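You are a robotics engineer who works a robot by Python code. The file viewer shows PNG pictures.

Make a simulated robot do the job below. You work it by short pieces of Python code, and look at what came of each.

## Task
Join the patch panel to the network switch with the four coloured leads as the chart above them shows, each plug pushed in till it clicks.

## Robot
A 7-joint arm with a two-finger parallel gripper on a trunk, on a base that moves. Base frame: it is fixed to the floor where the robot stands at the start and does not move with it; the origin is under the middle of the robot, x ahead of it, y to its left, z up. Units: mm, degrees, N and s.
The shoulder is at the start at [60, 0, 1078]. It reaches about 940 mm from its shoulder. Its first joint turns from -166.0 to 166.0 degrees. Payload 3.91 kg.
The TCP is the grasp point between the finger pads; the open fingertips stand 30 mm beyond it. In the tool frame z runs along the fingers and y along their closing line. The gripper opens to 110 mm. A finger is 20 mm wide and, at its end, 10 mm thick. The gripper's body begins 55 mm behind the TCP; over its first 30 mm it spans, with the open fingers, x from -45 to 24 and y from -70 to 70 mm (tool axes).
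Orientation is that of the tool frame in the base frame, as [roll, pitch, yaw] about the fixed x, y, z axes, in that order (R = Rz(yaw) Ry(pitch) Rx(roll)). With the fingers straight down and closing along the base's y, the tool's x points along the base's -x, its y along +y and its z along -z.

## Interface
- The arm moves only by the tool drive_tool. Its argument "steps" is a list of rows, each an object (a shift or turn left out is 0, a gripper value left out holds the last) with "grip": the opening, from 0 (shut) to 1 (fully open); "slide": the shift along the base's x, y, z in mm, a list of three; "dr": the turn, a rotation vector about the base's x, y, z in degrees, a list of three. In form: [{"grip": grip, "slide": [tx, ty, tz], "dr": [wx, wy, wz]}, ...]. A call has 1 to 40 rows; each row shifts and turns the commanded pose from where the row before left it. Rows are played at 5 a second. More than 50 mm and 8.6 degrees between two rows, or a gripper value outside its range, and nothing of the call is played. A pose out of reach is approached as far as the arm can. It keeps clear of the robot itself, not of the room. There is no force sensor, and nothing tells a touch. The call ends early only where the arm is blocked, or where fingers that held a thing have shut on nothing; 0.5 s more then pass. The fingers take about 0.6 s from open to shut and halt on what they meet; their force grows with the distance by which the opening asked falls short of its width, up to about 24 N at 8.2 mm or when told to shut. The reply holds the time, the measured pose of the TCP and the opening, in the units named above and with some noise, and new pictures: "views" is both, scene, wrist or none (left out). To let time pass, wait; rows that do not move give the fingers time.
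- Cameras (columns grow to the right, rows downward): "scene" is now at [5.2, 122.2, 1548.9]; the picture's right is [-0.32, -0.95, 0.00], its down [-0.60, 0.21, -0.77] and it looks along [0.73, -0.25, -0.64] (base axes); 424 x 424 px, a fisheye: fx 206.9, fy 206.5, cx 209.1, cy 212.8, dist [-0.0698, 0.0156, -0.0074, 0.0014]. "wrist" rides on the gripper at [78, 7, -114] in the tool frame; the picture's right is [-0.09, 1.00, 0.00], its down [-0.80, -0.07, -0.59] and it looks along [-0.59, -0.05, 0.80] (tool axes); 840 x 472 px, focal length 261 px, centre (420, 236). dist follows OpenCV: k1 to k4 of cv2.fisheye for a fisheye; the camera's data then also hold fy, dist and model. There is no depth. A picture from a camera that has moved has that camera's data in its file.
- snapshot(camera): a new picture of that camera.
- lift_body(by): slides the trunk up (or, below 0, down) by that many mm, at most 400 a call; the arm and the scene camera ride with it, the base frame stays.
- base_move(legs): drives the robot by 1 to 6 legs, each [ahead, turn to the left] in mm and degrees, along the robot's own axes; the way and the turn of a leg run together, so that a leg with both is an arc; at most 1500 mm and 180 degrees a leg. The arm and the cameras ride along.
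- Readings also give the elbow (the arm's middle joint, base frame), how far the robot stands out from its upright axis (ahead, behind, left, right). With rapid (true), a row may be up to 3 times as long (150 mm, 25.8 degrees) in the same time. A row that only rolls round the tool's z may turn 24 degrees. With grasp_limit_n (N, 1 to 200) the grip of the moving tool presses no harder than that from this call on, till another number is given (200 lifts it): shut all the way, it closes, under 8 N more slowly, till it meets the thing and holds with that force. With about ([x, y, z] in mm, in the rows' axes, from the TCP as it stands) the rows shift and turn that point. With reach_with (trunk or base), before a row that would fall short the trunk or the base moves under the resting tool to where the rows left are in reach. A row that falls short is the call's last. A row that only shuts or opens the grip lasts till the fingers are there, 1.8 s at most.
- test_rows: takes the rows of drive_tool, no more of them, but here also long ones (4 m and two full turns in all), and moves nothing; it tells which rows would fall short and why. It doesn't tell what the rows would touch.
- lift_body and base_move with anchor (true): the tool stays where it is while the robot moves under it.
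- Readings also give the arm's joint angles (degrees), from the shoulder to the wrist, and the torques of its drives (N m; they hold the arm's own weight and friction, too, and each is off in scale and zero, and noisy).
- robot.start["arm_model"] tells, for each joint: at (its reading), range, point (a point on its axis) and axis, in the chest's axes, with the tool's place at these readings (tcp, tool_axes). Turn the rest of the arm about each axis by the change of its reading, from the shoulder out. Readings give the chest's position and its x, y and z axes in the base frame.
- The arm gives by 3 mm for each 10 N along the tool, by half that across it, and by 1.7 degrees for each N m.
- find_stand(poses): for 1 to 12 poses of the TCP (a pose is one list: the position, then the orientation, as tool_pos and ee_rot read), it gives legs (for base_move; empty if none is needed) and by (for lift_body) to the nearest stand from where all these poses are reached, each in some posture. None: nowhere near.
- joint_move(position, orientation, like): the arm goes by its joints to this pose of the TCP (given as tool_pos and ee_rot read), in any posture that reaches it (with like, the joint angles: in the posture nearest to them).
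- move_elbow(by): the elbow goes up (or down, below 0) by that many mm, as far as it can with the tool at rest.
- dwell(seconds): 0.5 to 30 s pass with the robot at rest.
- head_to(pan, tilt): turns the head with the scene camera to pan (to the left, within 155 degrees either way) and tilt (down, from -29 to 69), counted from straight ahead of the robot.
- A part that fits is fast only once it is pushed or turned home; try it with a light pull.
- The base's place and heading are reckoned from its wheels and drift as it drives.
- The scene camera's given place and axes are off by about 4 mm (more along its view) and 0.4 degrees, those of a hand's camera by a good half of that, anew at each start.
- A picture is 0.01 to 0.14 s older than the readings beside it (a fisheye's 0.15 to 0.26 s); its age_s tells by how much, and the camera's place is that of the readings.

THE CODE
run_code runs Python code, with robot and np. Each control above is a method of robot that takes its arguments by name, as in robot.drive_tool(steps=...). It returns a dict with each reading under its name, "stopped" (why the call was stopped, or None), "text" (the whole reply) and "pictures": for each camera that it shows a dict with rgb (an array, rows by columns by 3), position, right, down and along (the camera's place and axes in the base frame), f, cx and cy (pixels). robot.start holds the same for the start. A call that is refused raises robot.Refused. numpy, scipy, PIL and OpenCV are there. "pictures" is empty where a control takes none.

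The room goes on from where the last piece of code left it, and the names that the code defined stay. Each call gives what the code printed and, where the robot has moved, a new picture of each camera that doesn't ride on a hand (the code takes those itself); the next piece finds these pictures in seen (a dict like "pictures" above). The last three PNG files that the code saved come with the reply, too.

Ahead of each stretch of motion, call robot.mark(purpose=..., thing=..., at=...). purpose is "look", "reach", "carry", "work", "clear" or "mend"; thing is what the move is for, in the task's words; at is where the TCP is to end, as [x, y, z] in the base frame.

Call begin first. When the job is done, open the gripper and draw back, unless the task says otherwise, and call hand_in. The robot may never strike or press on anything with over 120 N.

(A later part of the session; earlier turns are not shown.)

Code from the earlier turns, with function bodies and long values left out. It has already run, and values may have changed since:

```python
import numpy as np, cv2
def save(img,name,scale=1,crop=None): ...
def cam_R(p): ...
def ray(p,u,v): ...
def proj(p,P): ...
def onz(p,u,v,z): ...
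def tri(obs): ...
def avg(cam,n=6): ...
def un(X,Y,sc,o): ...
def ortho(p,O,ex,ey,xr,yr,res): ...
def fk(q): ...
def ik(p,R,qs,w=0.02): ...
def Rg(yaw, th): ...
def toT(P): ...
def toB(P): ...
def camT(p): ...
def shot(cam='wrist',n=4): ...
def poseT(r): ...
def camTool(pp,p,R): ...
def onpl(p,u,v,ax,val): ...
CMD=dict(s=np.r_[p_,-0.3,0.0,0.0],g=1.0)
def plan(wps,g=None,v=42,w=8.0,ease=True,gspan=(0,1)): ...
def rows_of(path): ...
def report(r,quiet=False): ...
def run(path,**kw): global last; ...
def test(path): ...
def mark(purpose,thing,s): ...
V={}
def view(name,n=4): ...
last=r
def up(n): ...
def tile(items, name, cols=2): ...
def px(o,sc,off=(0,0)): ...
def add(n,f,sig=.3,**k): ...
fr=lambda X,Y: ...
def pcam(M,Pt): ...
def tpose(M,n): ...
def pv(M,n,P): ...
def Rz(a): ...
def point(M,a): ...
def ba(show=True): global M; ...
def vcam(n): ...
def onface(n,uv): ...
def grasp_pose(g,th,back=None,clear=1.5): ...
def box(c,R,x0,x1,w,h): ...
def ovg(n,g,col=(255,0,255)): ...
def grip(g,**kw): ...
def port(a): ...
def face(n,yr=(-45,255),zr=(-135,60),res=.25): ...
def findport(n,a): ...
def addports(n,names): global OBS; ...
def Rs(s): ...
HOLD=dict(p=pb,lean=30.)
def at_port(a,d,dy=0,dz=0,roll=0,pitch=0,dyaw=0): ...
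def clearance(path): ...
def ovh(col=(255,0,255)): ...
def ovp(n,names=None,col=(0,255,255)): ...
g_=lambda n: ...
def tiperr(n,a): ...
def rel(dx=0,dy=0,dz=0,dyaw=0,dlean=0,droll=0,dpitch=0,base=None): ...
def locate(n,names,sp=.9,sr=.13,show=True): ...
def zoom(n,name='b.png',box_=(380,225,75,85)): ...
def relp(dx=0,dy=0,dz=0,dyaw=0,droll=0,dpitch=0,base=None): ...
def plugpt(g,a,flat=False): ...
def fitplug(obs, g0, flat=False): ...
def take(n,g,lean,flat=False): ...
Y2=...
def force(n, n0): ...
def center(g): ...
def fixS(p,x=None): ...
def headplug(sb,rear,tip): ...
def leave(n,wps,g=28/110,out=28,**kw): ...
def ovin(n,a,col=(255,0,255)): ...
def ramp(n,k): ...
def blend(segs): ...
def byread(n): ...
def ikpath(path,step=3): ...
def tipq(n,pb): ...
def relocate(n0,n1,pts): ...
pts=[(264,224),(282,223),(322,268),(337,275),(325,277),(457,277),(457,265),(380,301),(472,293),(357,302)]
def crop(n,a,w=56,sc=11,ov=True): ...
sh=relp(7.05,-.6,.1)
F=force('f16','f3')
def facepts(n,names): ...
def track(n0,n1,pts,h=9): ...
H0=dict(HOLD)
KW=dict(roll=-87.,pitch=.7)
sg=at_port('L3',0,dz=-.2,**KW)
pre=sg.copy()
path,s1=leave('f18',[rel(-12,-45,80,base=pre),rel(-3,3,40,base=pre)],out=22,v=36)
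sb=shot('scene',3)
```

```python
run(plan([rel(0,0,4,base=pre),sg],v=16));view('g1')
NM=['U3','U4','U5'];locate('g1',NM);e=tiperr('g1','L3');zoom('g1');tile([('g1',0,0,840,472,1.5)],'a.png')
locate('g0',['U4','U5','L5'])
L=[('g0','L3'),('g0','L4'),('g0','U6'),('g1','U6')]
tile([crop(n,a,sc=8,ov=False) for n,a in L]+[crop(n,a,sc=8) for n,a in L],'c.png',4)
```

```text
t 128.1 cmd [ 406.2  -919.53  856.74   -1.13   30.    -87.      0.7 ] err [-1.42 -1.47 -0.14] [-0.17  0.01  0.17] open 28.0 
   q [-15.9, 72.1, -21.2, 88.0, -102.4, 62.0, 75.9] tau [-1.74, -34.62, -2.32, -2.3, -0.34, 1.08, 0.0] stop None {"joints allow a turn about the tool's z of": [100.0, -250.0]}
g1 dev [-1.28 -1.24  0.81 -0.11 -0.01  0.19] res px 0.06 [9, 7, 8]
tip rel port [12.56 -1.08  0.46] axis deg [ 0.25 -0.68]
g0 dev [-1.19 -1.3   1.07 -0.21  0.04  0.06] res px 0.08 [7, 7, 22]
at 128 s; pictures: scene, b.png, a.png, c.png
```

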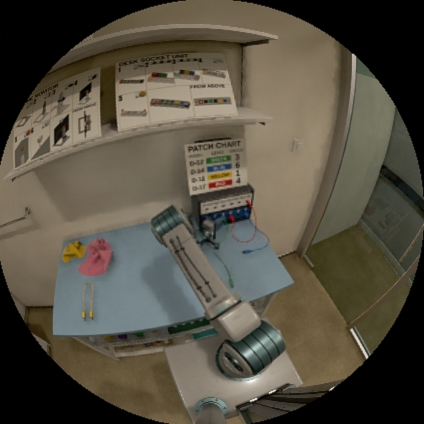

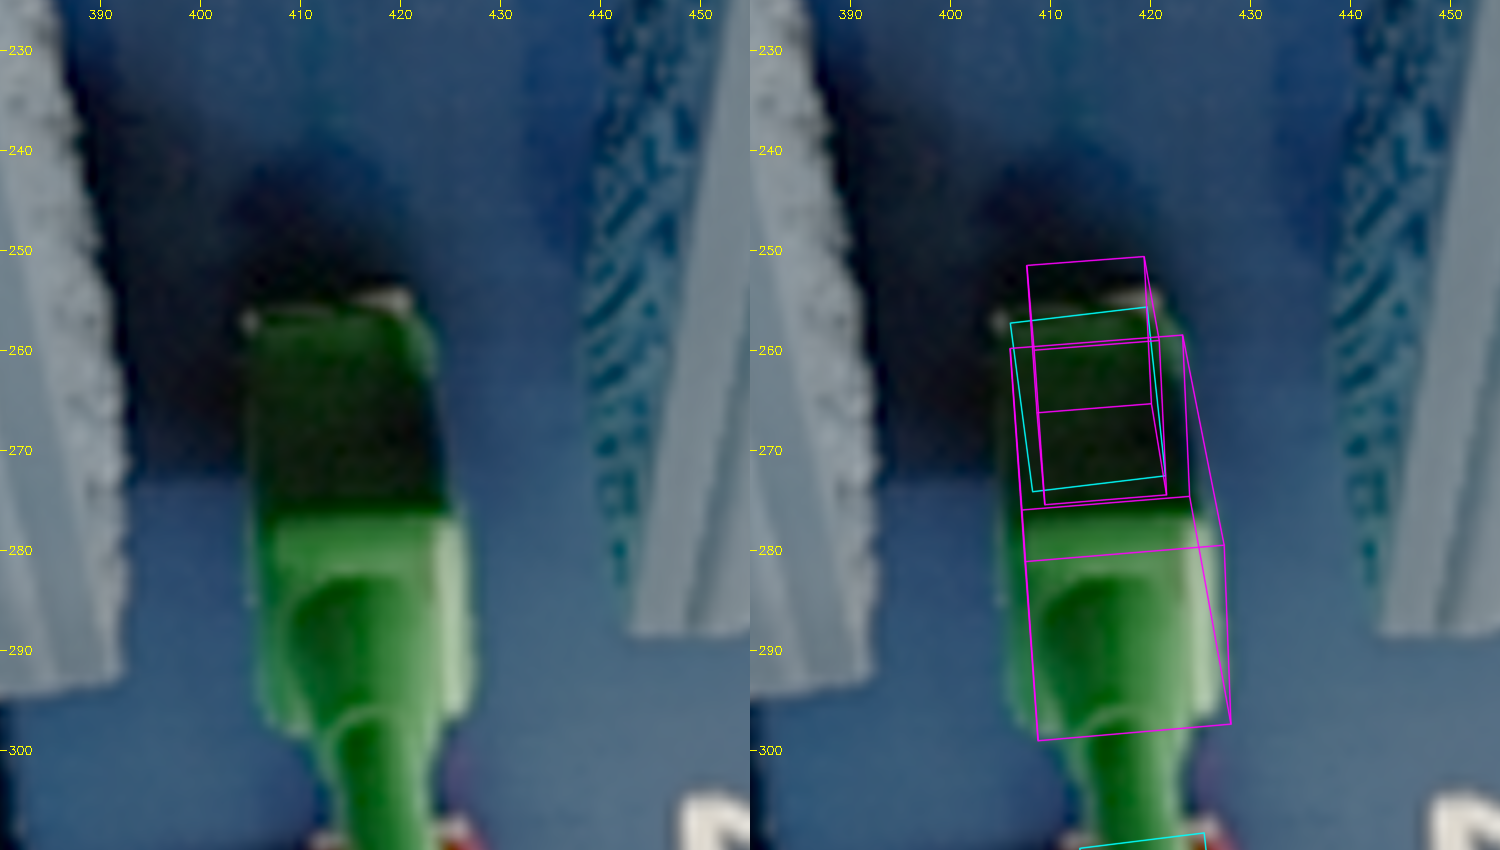

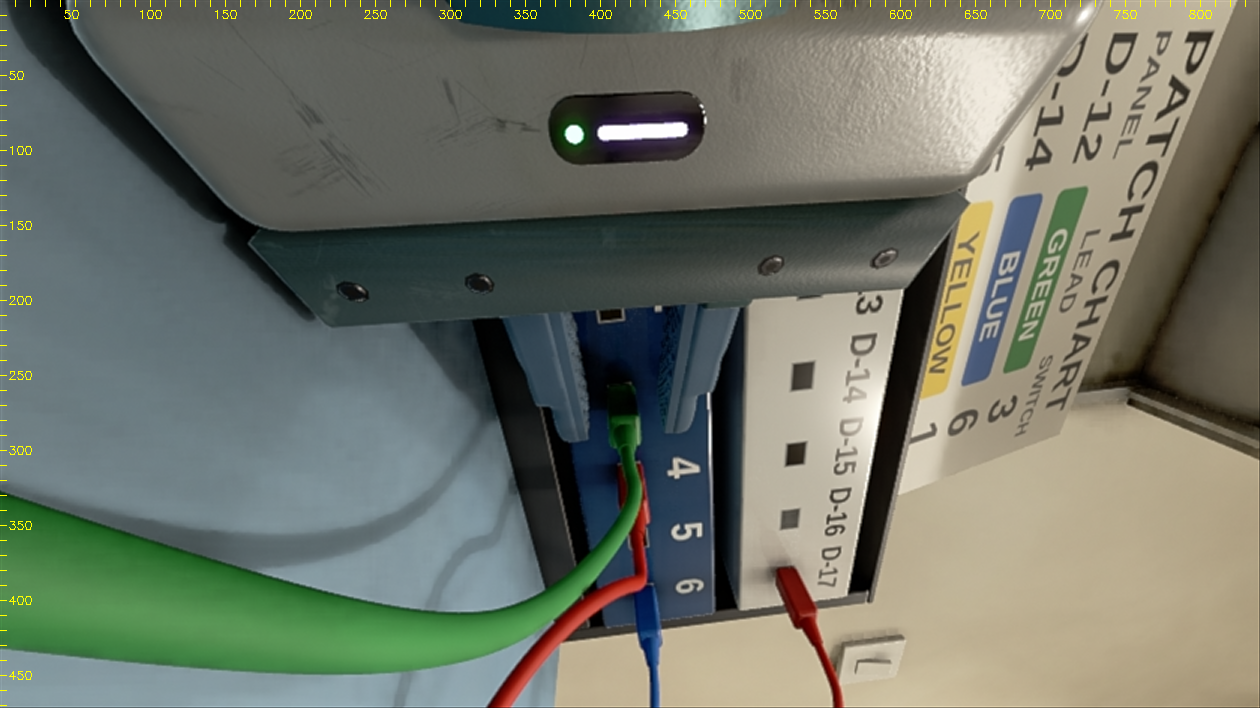

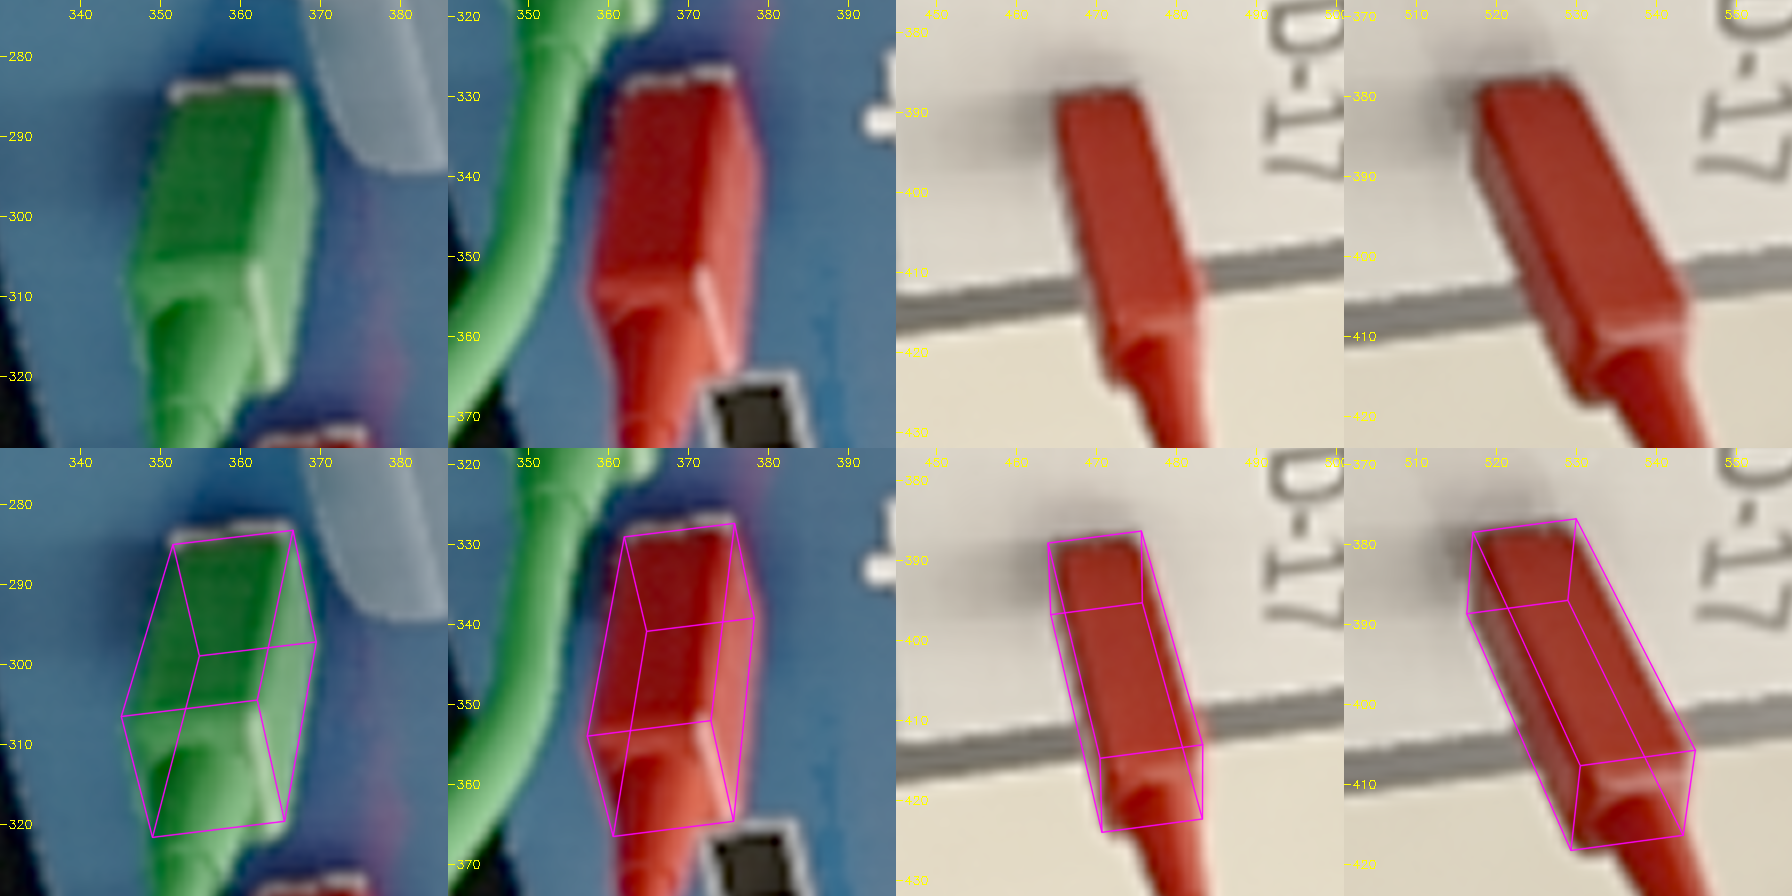

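```python
grip(0);view('g2');locate('g2',NM)
p,R=tpose(M,'g2');HOLD['p']=(port('L3')-[.4,0,0]-p)@R;print(Rg(0,30)@HOLD['p'])
sh=CMD['s'].copy()
run(plan([relp(-16,-.6,.3,base=sh)],v=5)+[(relp(-15,-.6,.3,base=sh),0.)]);view('g3')
locate('g3',NM);e=tiperr('g3','L3');force('g3','g1');zoom('g3')
```

```text
t 128.6 cmd [ 406.2  -919.53  856.74   -1.13   30.    -87.      0.7 ] err [-1.42 -1.25 -0.34] [-0.13 -0.08  0.07] open 11.1 
   q [-15.9, 72.1, -21.2, 88.0, -102.3, 62.0, 75.9] tau [-0.84, -34.62, -2.53, -2.74, -0.26, 1.22, -0.02] stop None {"joints allow a turn about the tool's z of": [100.0, -250.0]}
g2 dev [-0.89 -0.95  0.75 -0.08 -0.08  0.12] res px 0.05 [9, 8, 8]
[ 27.99   0.52 -26.26]
t 130.0 cmd [ 391.19 -919.83  857.04   -1.13   30.    -87.      0.7 ] err [-1.65  0.04 -0.64] [-0.14  0.15  0.07] open 11.1 
   q [-16.6, 71.2, -21.5, 91.4, -103.2, 62.5, 78.5] tau [-1.64, -32.91, -2.11, -2.39, -0.12, 1.28, -0.06] stop None {"joints allow a turn about the tool's z of": [100.0, -250.0]}
g3 dev [-1.23 -0.79  0.16 -0.08  0.14  0.11] res px 0.06 [8, 7, 7]
tip rel port [-2.06 -0.42 -0.59] axis deg [ 0.17 -0.82]
force N [-1.69  1.4   0.05]
at 130 s; pictures: scene, b.png
```

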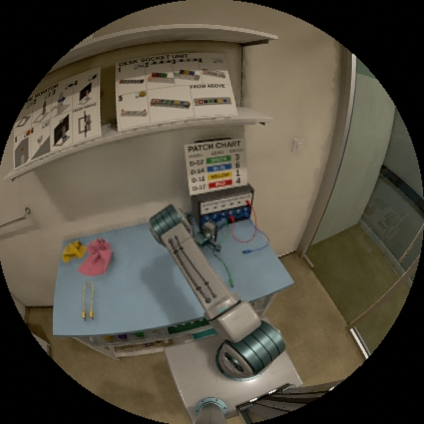

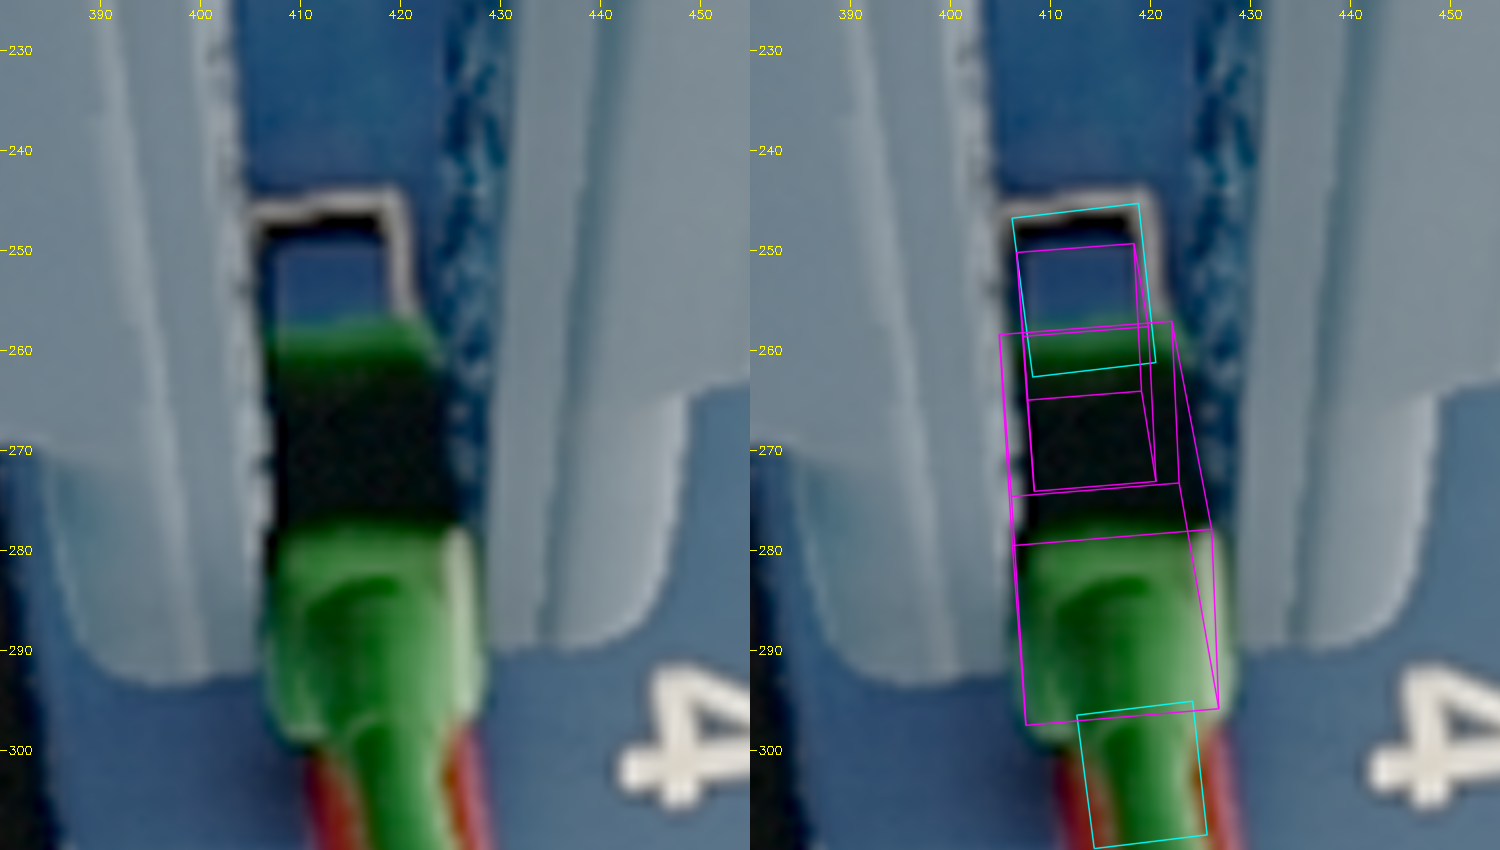

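```python
def seat(tag,a,names,n0,e0,dy=0,dz=0,what='plug',home=13.3):
    mark(PURP,'%s into %s'%(what,PN[a]),relp(home-e0,dy,dz))
    s0=CMD['s'].copy();d1=-e0+5
    run(plan([relp(min(3,max(.8,-e0-1)),dy,dz),relp(d1,dy,dz)],v=3));n=tag+'a';view(n)
    locate(n,names);e=tiperr(n,a);F=force(n,n0)
    if F[0]>8 or e[0]<1.8:
        zoom(n);print('NOT ENTERED');return False
    run(plan([relp(-e0+home+7.3,dy,dz,base=s0)],v=3.5));n=tag+'b';view(n)
    locate(n,names);e=tiperr(n,a);F=force(n,n0)
    if F[0]<16:
        run(plan([relp((20-F[0])/2.2)],v=3.5));view(n);locate(n,names);e=tiperr(n,a);F=force(n,n0)
    s_=relp(M['d_'+n][0]-M['d_'+n0][0]-3.2)
    mark('work','%s: light pull to check the latch'%what,s_)
    run(plan([s_],v=6));m=tag+'c';view(m);relocate(n,m,facepts(n,names));tiperr(m,a);force(m,n0)
    tile([(g_(tag+k),380,225,75,85,7) for k in'abc'],'b.png',3);return True
PN={**{'L%d'%i:'switch port %d'%i for i in range(1,7)},**{'U%d'%i:'panel port D-%d'%(11+i) for i in range(1,7)}}
PURP='mend';HOLD['p'][1]=0
seat('g4','L3',NM,'g3',e[0],dy=.5,dz=-.1,what='green plug',home=13.7)
```

```text
t 130.9 cmd [ 398.25 -919.47  856.94   -1.13   30.    -87.      0.7 ] err [-2.51  0.4  -0.24] [-0.22  0.1  -0.13] open 11.1 
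   q [-16.4, 71.6, -21.3, 89.9, -102.5, 62.4, 77.1] tau [-1.13, -34.72, -2.7, -3.65, -1.26, 1.09, -0.08] stop None {"joints allow a turn about the tool's z of": [100.0, -250.0]}
g4a dev [-2.62 -0.61  0.39 -0.11  0.08 -0.1 ] res px 0.06 [9, 7, 8]
tip rel port [3.52 0.04 0.13] axis deg [-0.05 -0.76]
force N [ 6.27 -1.88 -0.16]
t 132.5 cmd [ 414.25 -919.79  856.94   -1.13   30.    -87.      0.7 ] err [-7.32  0.76 -0.74] [-0.31  0.05 -1.04] open 11.1 
   q [-15.7, 72.6, -21.0, 86.5, -100.7, 62.3, 74.2] tau [-2.32, -41.28, -3.52, -7.99, -4.93, 0.42, -0.07] stop None {"joints allow a turn about the tool's z of": [100.0, -240.0]}
g4b dev [-7.62 -0.26  0.44 -0.09  0.03 -0.97] res px 0.09 [9, 7, 8]
tip rel port [14.11 -0.33  0.2 ] axis deg [-0.92 -0.71]
force N [24.32 -3.84  0.71]
t 133.5 cmd [ 404.66 -919.6   856.94   -1.13   30.    -87.      0.7 ] err [ 1.78  0.25 -0.64] [0.   0.11 0.07] open 11.1 
   q [-16.0, 72.1, -21.3, 88.0, -102.2, 61.8, 75.8] tau [-1.41, -36.43, -2.89, -2.57, -0.32, 1.64, 0.03] stop None {"joints allow a turn about the tool's z of": [100.0, -250.0]}
g4c [ 1.17 -0.95  0.41 -0.    0.12  0.03] [ 0.   0.  -0.   0.   0.  -0.  -0.  -0.1  0.   0.  -0.   0. ]
tip rel port [13.78 -0.12  0.06] axis deg [ 0.09 -0.81]
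force N [ 0.53 -0.32  1.88]
at 134 s; pictures: scene, b.png
```

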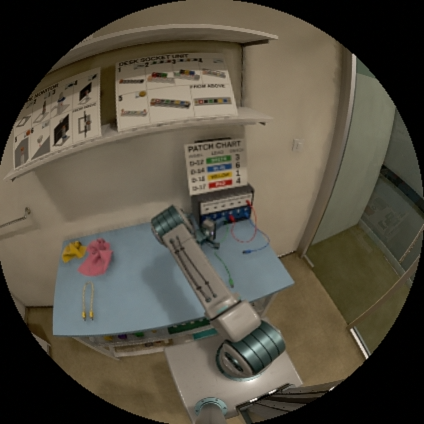

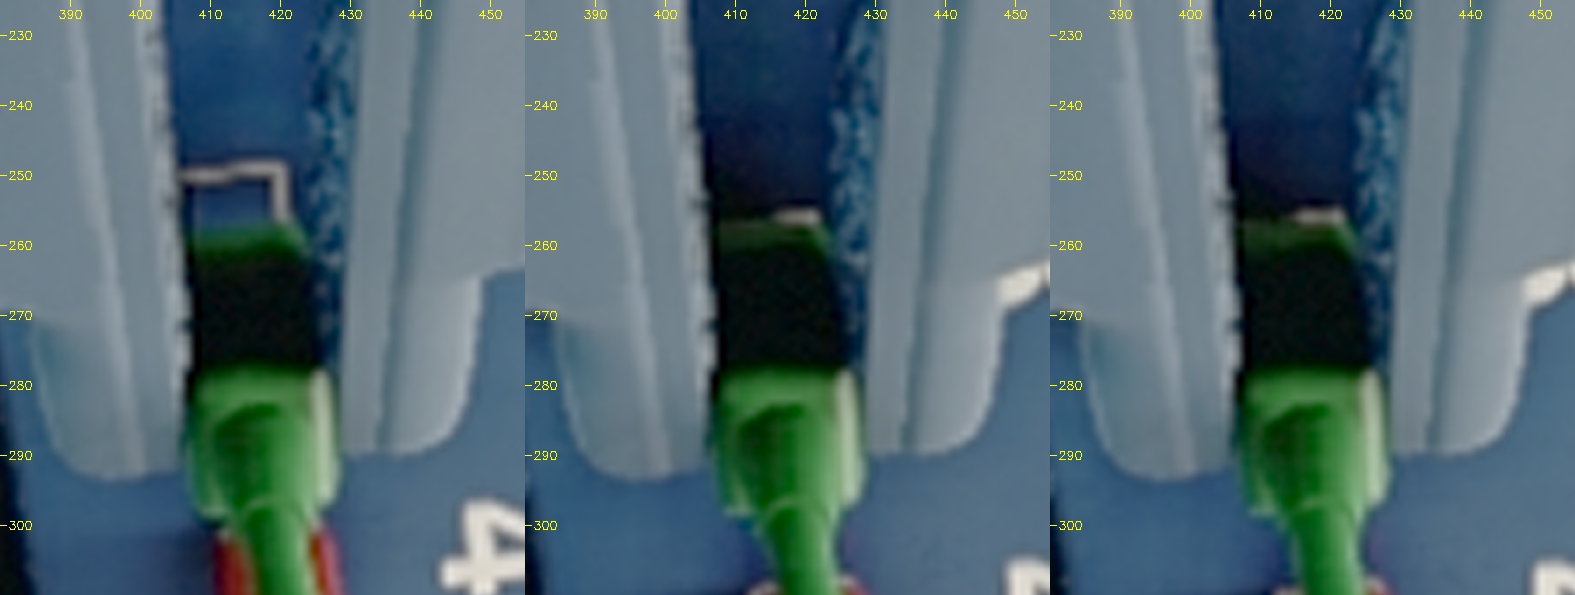

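```python
run(plan([relp(-1.7)],v=6));view('g5');relocate('g4b','g5',facepts('g4b',NM));e=tiperr('g5','L3');force('g5','g3')
gp=np.r_[grasp_pose(Y2,30),0];hover=gp.copy();hover[:3]+=[0,0,45]-6*Rz(Y2[2])[:,0]
path,s1=leave('g5',[[350,-850,895,8,30,-76,0],[250,-590,960,85,30,-25,0],hover],out=26,v=45);ikpath(path)
```

```text
t 134.0 cmd [ 402.96 -919.57  856.94   -1.13   30.    -87.      0.7 ] err [ 3.31  0.08 -0.64] [0.   0.11 0.27] open 11.1 
   q [-16.0, 72.0, -21.4, 88.3, -102.5, 61.7, 76.1] tau [-2.05, -35.46, -2.73, -1.32, 0.74, 1.93, -0.01] stop None {"joints allow a turn about the tool's z of": [100.0, -250.0]}
g5 [ 2.65 -1.05  0.39 -0.    0.15  0.23] [ 0.   0.  -0.  -0.   0.  -0.  -0.1 -0.1  0.   0.1 -0.   0. ]
tip rel port [13.65 -0.05  0.02] axis deg [ 0.29 -0.83]
force N [-5.48  1.36  2.51]
min clear bench(body,wrist,cam) face(body,wrist,cam) [  2.98   6.99  31.35  14.2   77.58 145.49]
28 every row is in reach
0 [ 405. -920.  857.   -1.   30.  -87.] [ -16.   72.  -21.   88. -102.   62.   76.] 0.0
3 [ 376. -878.  869.    1.   30.  -85.] [ -20.   67.  -20.   97. -103.   63.   80.] 0.0
6 [ 330. -812.  911.   17.   30.  -68.] [ -21.   48.  -15.  120. -125.   54.   98.] 0.0
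9 [ 302. -748.  934.   36.   30.  -53.] [ -15.   35.   -8.  131. -150.   43.  107.] 0.0
12 [ 282. -686.  951.   56.   30.  -40.] [  18.   30.   27.  132. -164.   29.   96.] 0.0
15 [ 260. -618.  959.   77.   30.  -28.] [  33.   34.   47.  127. -164.    7.   80.] 0.0
18 [ 231. -540.  958.   99.   30.  -20.] [  25.   36.   47.  119. -164.  -14.   72.] 0.0
21 [ 200. -455.  946.  121.   30.  -12.] [   6.   40.   37.  108. -164.  -33.   65.] 0.0
24 [ 168. -367.  924.  144.   30.   -6.] [ -16.   47.   24.   92. -164.  -51.   58.] 0.0
27 [ 134. -274.  894.  168.   30.   -1.] [ -37.   58.   12.   69. -164.  -70.   49.] 0.0
29 [ 120. -237.  880.  177.   30.    0.] [ -44.   65.    8.   56. -164.  -79.   46.] 0.0
at 134 s; pictures: scene
```

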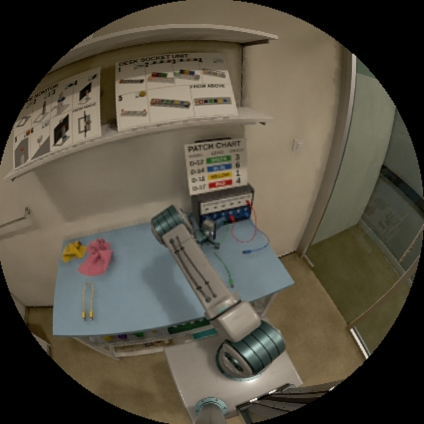

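```python
mark('clear','green plug in switch port 3',path[4][0])
run(path[:5])
mark('reach','yellow lead, first plug',gp)
run(path[5:]);view('h0');sb=shot('scene',4)
tile([('h0',0,130,840,342,1.5)],'a.png',1)
tile([('h0',350,280,150,110,9,ovg('h0',Y2))],'b.png');tile([(sb['rgb'],170,170,130,140,6)],'c.png')
```

```text
t 135.8 cmd [ 356.5  -858.71  888.99    5.75   30.    -78.39    0.07] err [-0.99  0.45  0.61] [ 0.22 -0.19 -0.23] open 28.1 
   q [-21.3, 59.4, -18.3, 106.7, -109.4, 59.8, 87.3] tau [-1.02, -30.08, -1.95, -2.35, 0.01, 1.23, -0.07] stop None {"joints allow a turn about the tool's z of": [90.0, -270.0]}
t 141.4 cmd [ 120.39 -236.59  879.65  177.19   30.      0.      0.  ] err [-0.68 -0.11  0.35] [0.09 0.1  0.06] open 28.1 
   q [-54.7, 65.2, -14.1, 56.9, -144.7, -82.8, 36.6] tau [-0.71, -38.25, -0.2, -4.23, 0.78, -0.18, -0.06] stop None {"joints allow a turn about the tool's z of": [140.0, -210.0]}
at 141 s; pictures: scene, a.png, b.png, c.png
```

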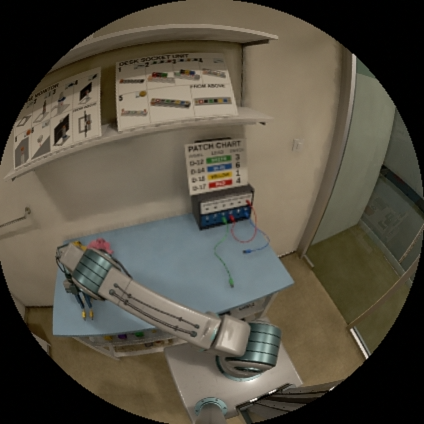

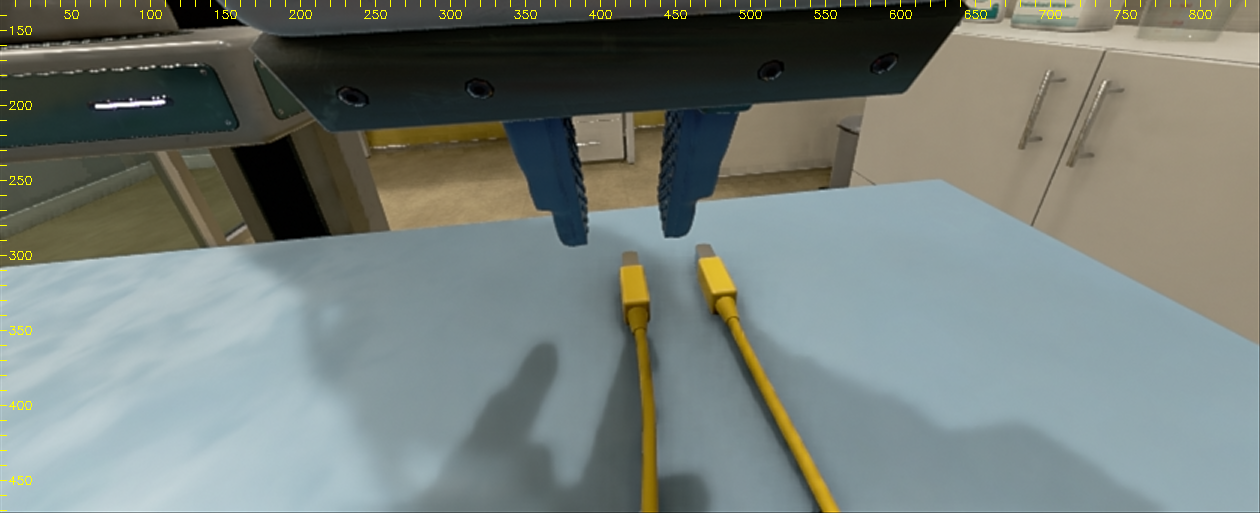

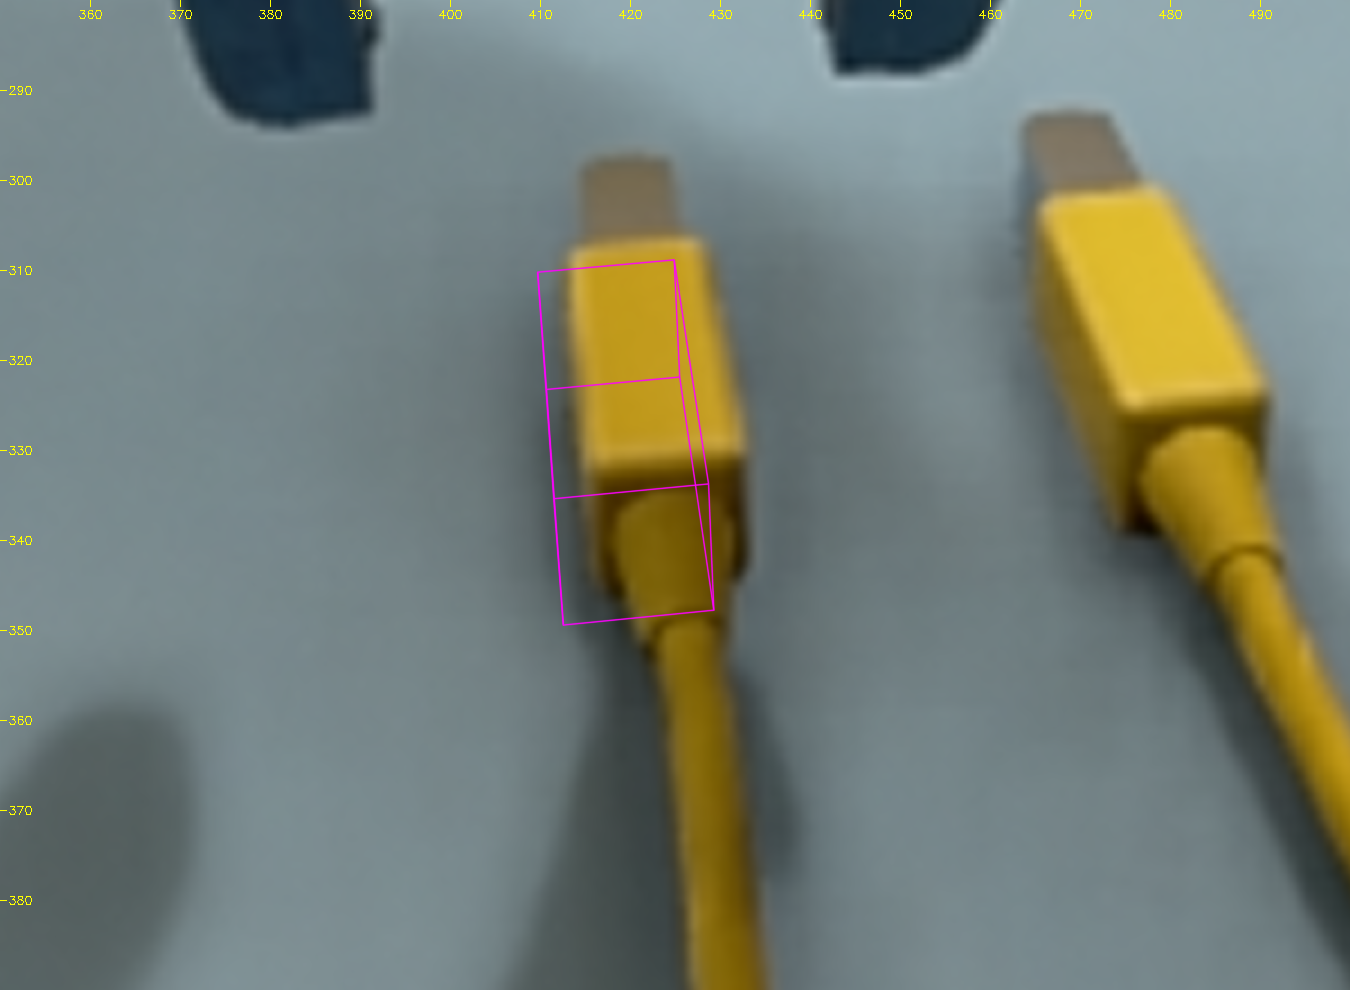

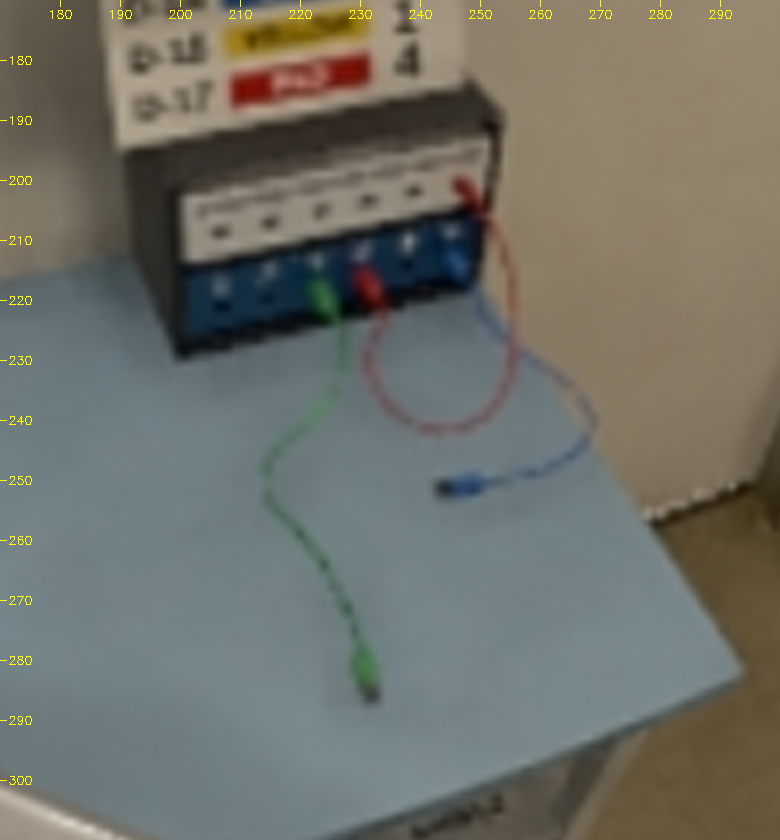

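```python
f_=px((350,280),9)
Y2=fitplug([('h0',f_,dict(flt=(566,245),frt=(703,234),blt=(590,474),brt=(746,461),bld=(600,595),brd=(748,579),tip=(626,155)))],Y2)
def lower(g,lean,thing,n,clear=1.2,flat=False):
    global gp
    gp=np.r_[grasp_pose(g,lean,clear=clear),0];gp[3]+=360*round((CMD['s'][3]-gp[3])/360)
    mark('reach',thing,gp)
    run(plan([gp+np.r_[[0,0,16]-1.5*Rz(g[2])[:,0],0,0,0,0],gp],v=20));view(n);take(n,g,lean,flat)
    tile([(g_(n),380,235,75,85,10,ovh()),(g_(n),380,235,75,85,10)],'a.png');tile([(n,0,130,840,342,1.5)],'b.png')
lower(Y2,30,'yellow lead, first plug','h1')
KW=dict(roll=-86.9,pitch=.7)
pa=plan([[120,-243,885,168,30,0,0],[125,-380,1060,105,30,0,0],[122,-640,1125,40,30,-4,0],[150,-845,1105,3,30,-25,0],[265,-845,1005,-1,30,-60,0],at_port('L1',55,dz=22,**KW)],v=42)
test(pa);clearance(pa);ikpath(pa)
```

```text
plug [  85.09 -232.12  177.43] flat False rms px 0.32
t 142.7 cmd [ 112.22 -233.33  834.35  177.43   30.      0.      0.  ] err [-1.22 -0.04 -0.85] [ 0.27  0.19 -0.28] open 28.1 
   q [-55.2, 69.2, -13.8, 56.7, -143.5, -79.1, 35.5] tau [-0.99, -37.12, -0.43, -4.36, 0.68, -0.29, 0.02] stop None {"joints allow a turn about the tool's z of": [140.0, -210.0]}
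in hand [ 27.13  -0.04 -26.2 ]
33 would fall short: row 32 (row 32: the arm would meet the robot's body; short by 10.0 mm and 2.0 degrees; another posture of the arm reaches the last pose; with reach_with the robot looks for a place from which the rows are in reach)
min clear bench(body,wrist,cam) face(body,wrist,cam) [ 17.36  28.62  52.78  58.08 121.45 165.97]
0 [ 115. -236.  851.  175.   30.    0.] [ -55.   67.  -14.   58. -143.  -79.   37.] 0.0
3 [ 122. -266.  941.  153.   30.    0.] [ -54.   51.  -18.   76. -136.  -73.   49.] 0.0
6 [ 124. -316. 1011.  129.   30.    0.] [ -56.   36.  -23.   93. -131.  -65.   61.] 0.0
9 [ 125. -378. 1059.  106.   30.    0.] [ -59.   23.  -30.  107. -129.  -56.   75.] 0.0
12 [ 124. -457. 1092.   82.   30.   -1.] [ -63.    9.  -37.  120. -135.  -44.   94.] 0.0
15 [ 123. -556. 1117.   58.   30.   -2.] [ -58.   -6.  -36.  129. -157.  -32.  126.] 0.0
18 [ 123. -667. 1125.   35.   30.   -5.] [ -14.  -14.   -5.  136. -164.  -30.  140.] 0.0
21 [ 133. -790. 1117.   14.   30.  -14.] [  35.  -15.   25.  138. -164.  -24.  141.] 0.0
24 [ 171. -845. 1089.    1.   30.  -33.] [  94.  -27.   79.  137. -163.  -11.  147.] 0.0
27 [ 253. -845. 1018.   -1.   30.  -56.] [ 114.  -60.  102.  128. -155.   -2.  155.] 0.0
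30 [ 327. -840.  921.   -1.   30.  -79.] [ 120.  -84.  106.  114. -164.   -5.  172.] 50.9
32 [ 353. -836.  879.   -1.   30.  -87.] [ 123.  -84.  108.  110. -164.   -4.  168.] 102.5
at 143 s; pictures: scene, a.png, b.png
```

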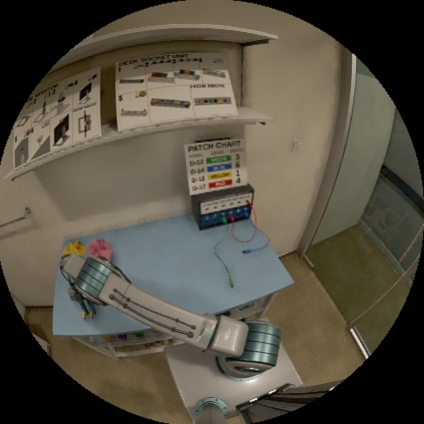

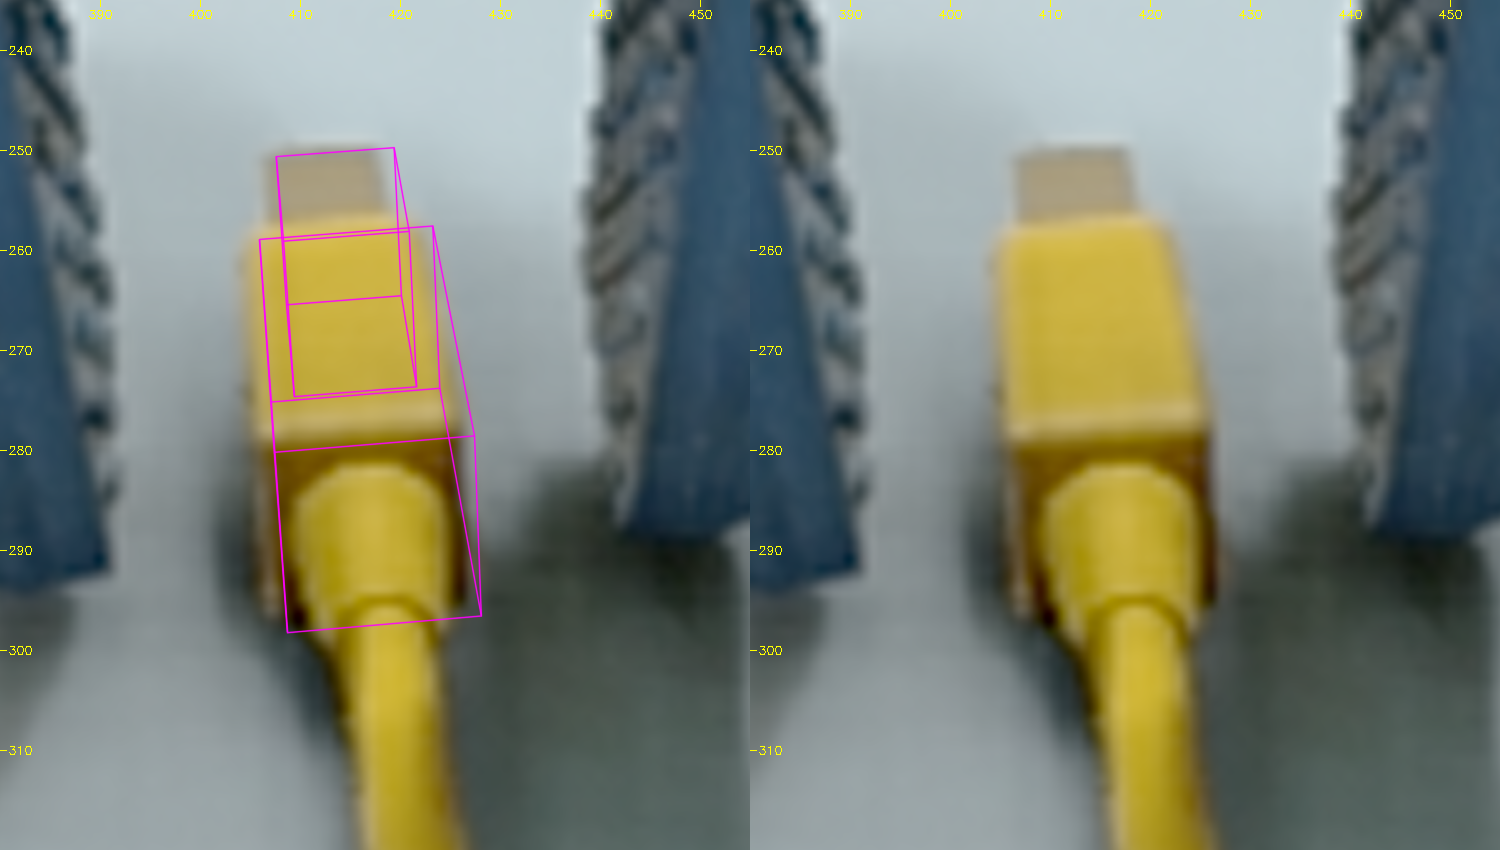

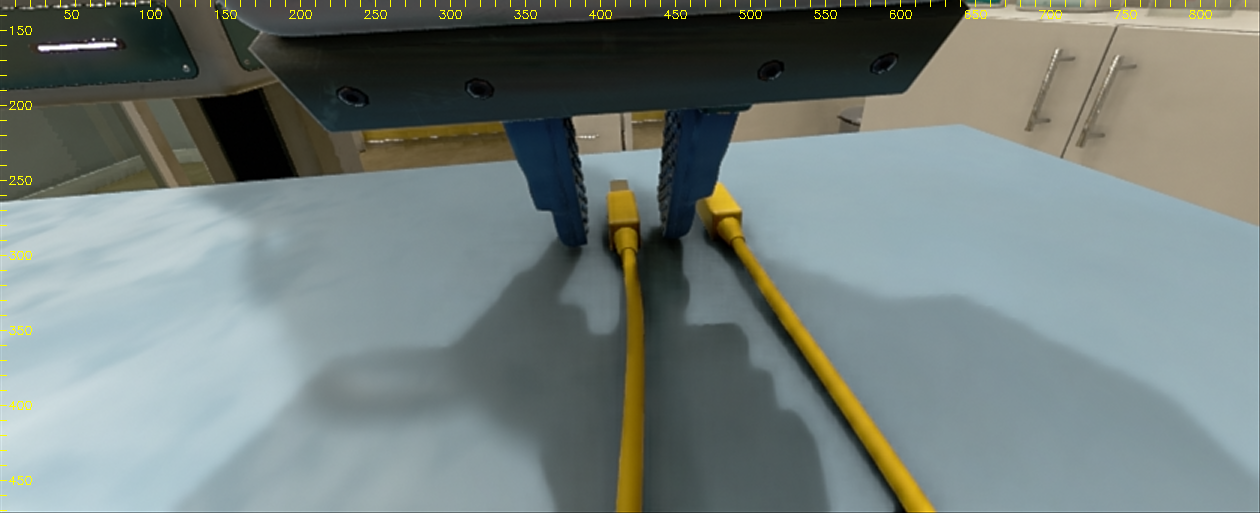

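```python
grip(0);view('h2');zoom('h2')
cands=[]
for r1,r2,r3 in((-14,-48,-68),(-20,-58,-75)):
    pa=plan([[120,-243,885,168,30,0,0],[130,-380,1050,115,30,r1,0],[135,-640,1105,58,30,r2,0],[175,-845,1085,18,30,r3,0],[275,-850,995,3,30,-82,0],at_port('L1',55,dz=22,**KW)],v=42)
    test(pa);clearance(pa);ikpath(pa);cands.append(pa)
```

```text
t 143.3 cmd [ 112.22 -233.33  834.35  177.43   30.      0.      0.  ] err [-1.36 -0.09 -1.45] [ 0.18  0.19 -0.23] open 11.1 
   q [-55.2, 69.1, -13.8, 56.9, -143.5, -79.0, 35.4] tau [-1.04, -38.23, -0.29, -4.35, 0.61, -0.28, -0.01] stop None {"joints allow a turn about the tool's z of": [140.0, -210.0]}
31 would fall short: row 17, 18, 19, 20, 21, 22 (row 17: joint 4 at its end (1 is at the shoulder); short by 21.0 mm and 5.0 degrees; another posture of the arm reaches the last pose; with reach_with the robot looks for a place from which the rows are in reach)
min clear bench(body,wrist,cam) face(body,wrist,cam) [ 17.4   28.62  52.78  58.18 121.45 166.09]
0 [ 115. -236.  851.  175.   30.    0.] [ -55.   67.  -14.   58. -143.  -79.   37.] 0.0
3 [ 124. -270.  945.  153.   30.   -2.] [ -54.   50.  -18.   77. -136.  -72.   47.] 0.0
6 [ 128. -331. 1018.  130.   30.   -8.] [ -55.   32.  -22.   99. -128.  -58.   52.] 0.0
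9 [ 131. -404. 1060.  108.   30.  -17.] [ -57.   16.  -27.  118. -122.  -39.   56.] 0.0
12 [ 132. -493. 1087.   88.   30.  -29.] [ -58.   -0.  -28.  134. -120.  -14.   58.] 0.0
15 [ 134. -590. 1103.   68.   30.  -42.] [ -52.  -11.  -24.  146. -118.   12.   61.] 0.0
18 [ 139. -700. 1104.   47.   30.  -53.] [ -15.  -11.    4.  147. -112.   23.   59.] 28.7
21 [ 159. -819. 1094.   27.   30.  -63.] [  13.   -1.   18.  147. -122.   40.   72.] 26.9
24 [ 222. -849. 1047.    9.   30.  -76.] [   7.   25.   18.  138. -117.   76.   77.] 0.0
27 [ 306. -848.  956.    1.   30.  -85.] [   1.   50.   13.  116. -114.   88.   75.] 0.0
30 [ 353. -836.  879.   -1.   30.  -87.] [  -1.   64.   11.   99. -113.   90.   72.] 0.0
31 would fall short: row 16, 17, 18, 19, 20, 21, 22 (row 16: joint 4 at its end (1 is at the shoulder); short by 18.0 mm and 4.0 degrees; another posture of the arm reaches the last pose; with reach_with the robot looks for a place from which the rows are in reach)
min clear bench(body,wrist,cam) face(body,wrist,cam) [ 17.55  28.62  52.78  58.18 121.45 166.1 ]
0 [ 115. -236.  851.  175.   30.    0.] [ -55.   67.  -14.   58. -143.  -79.   37.] 0.0
3 [ 124. -270.  945.  153.   30.   -2.] [ -54.   50.  -17.   78. -135.  -71.   46.] 0.0
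6 [ 128. -329. 1017.  131.   30.  -12.] [ -54.   31.  -21.  101. -126.  -54.   47.] 0.0
9 [ 131. -399. 1058.  110.   30.  -23.] [ -55.   15.  -24.  121. -116.  -33.   46.] 0.0
12 [ 132. -483. 1085.   90.   30.  -36.] [-55.   0. -24. 137. -78.  -9.  13.] 0.0
15 [ 133. -578. 1102.   71.   30.  -50.] [  6. -10.  33. 147.  20. -14. -77.] 8.6
18 [ 138. -686. 1104.   50.   30.  -62.] [ 69. -47.  69. 147. -52. -22.  14.] 43.3
21 [ 156. -809. 1095.   29.   30.  -70.] [102. -84.  70. 147. -55. -45.  39.] 41.1
24 [ 220. -849. 1049.    9.   30.  -79.] [106. -84.  92. 139. -19. -15.  20.] 0.0
27 [ 305. -848.  957.    1.   30.  -84.] [121. -78. 115. 116. 101. -23. -97.] 0.0
30 [ 353. -836.  879.   -1.   30.  -87.] [ 130.  -84.  126.   99.  113.  -36. -108.] 0.0
at 143 s; pictures: scene, b.png
```

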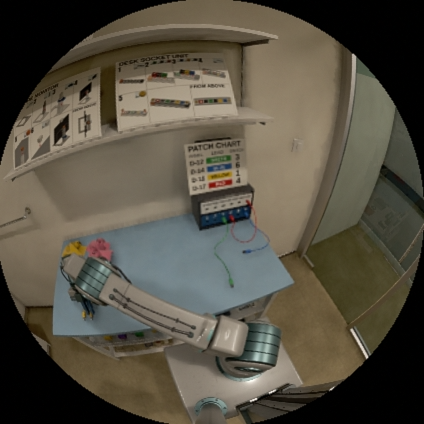

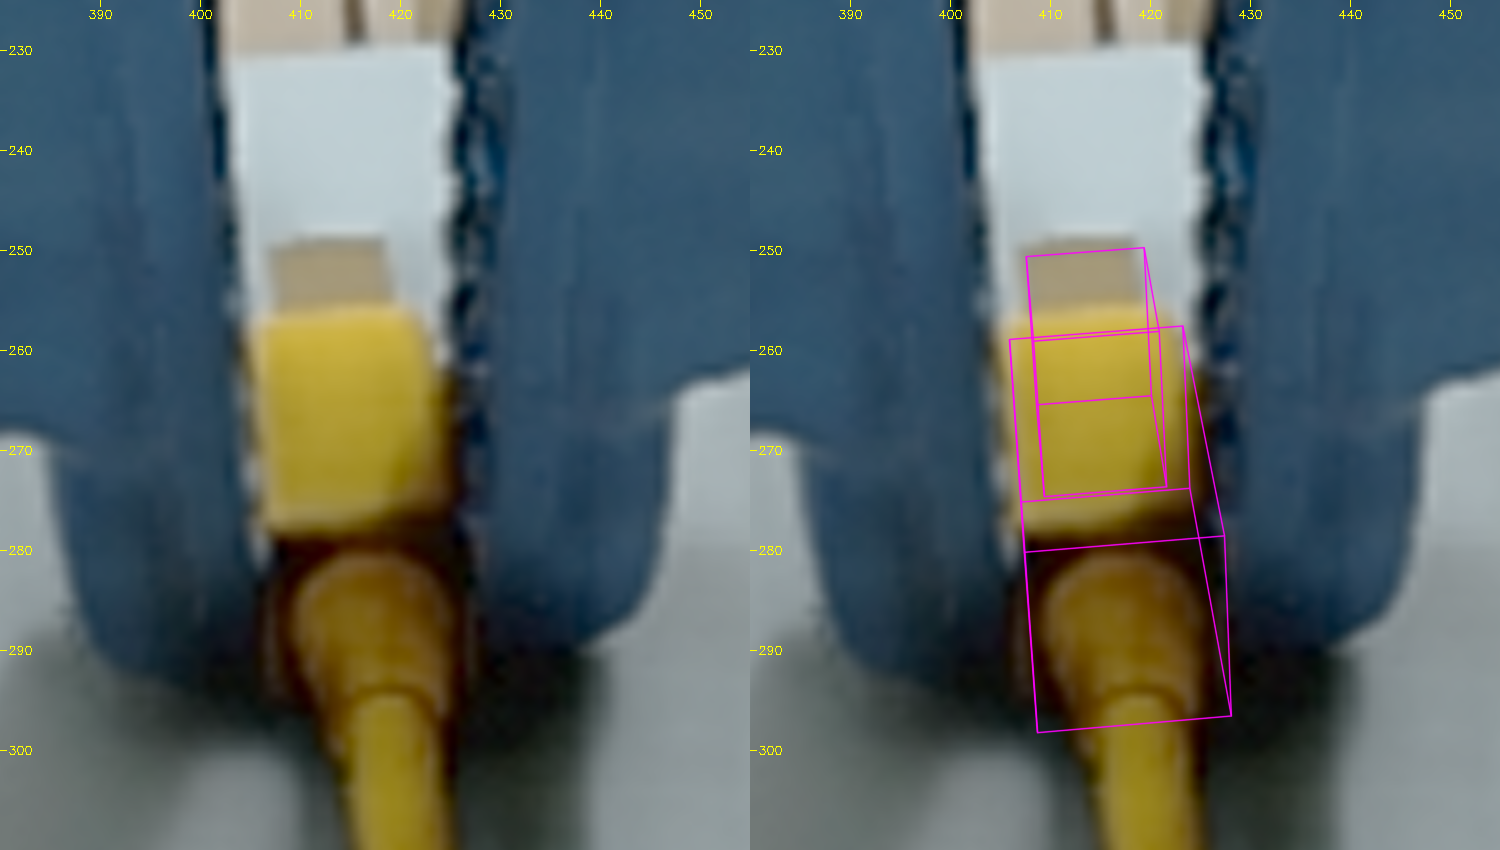

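```python
HOLD['p']=Rg(0,30).T@[27.2,.2,-25.4]
pa=plan([[122,-243,885,168,30,0,0],[155,-380,1050,115,30,-14,0],[205,-640,1110,58,30,-46,0],[215,-855,1095,18,30,-66,0],[285,-858,995,3,30,-82,0],at_port('L1',55,dz=22,**KW)],v=42)
t_=robot.test_rows(steps=rows_of(pa))['text'];print(t_);clearance(pa);ikpath(pa)
assert 'every row' in t_
mark('carry','yellow lead to switch port 1',at_port('L1',15,**KW))
run(pa);view('h3');sb=shot('scene',3);print(toT(last['elbow']))
tile([(sb['rgb'],120,150,200,170,5)],'a.png');tile([('h3',0,0,840,472,2,ovp('h3'))],'b.png');zoom('h3','c.png')
```

```text
every row is in reach
min clear bench(body,wrist,cam) face(body,wrist,cam) [ 17.24  28.88  53.04  58.26 121.53 164.11]
0 [ 115. -236.  850.  175.   30.    0.] [ -55.   67.  -14.   58. -143.  -79.   37.] 0.0
3 [ 133. -270.  944.  153.   30.   -2.] [ -53.   51.  -18.   76. -136.  -73.   47.] 0.0
6 [ 145. -330. 1017.  131.   30.   -8.] [ -53.   34.  -22.   96. -128.  -60.   51.] 0.0
9 [ 160. -403. 1060.  108.   30.  -17.] [ -54.   19.  -27.  113. -122.  -43.   55.] 0.0
12 [ 181. -492. 1090.   88.   30.  -28.] [ -54.    7.  -31.  126. -118.  -21.   55.] 0.0
15 [ 200. -591. 1108.   68.   30.  -40.] [ -80.   -3.  -59.  136. -131.    4.   71.] 0.1
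18 [ 208. -703. 1109.   47.   30.  -51.] [ -73.   -6.  -58.  142. -125.   25.   68.] 0.0
21 [ 211. -824. 1102.   28.   30.  -60.] [ -65.    4.  -65.  143. -134.   34.   82.] 0.0
24 [ 241. -857. 1059.   10.   30.  -74.] [ -55.   35.  -57.  135. -118.   40.   93.] 0.0
27 [ 309. -855.  956.    1.   30.  -84.] [-45.  62. -46. 116. -94.  45.  86.] 0.0
30 [ 353. -836.  879.   -1.   30.  -87.] [-40.  74. -39. 100. -83.  50.  78.] 0.0
t 151.0 cmd [ 353.23 -836.4   879.19   -1.13   30.    -86.9     0.7 ] err [ 0.21 -0.43 -0.69] [-0.13 -0.25  0.07] open 11.1 
   q [-58.2, 98.9, -69.7, 99.6, -30.7, 21.7, 47.3] tau [-0.93, -27.39, -6.3, 1.73, -0.25, 0.87, -0.09] stop None {"joints allow a turn about the tool's z of": [130.0, -250.0]}
[  -4.42 -450.94 1006.1 ]
at 151 s; pictures: scene, a.png, b.png, c.png
```

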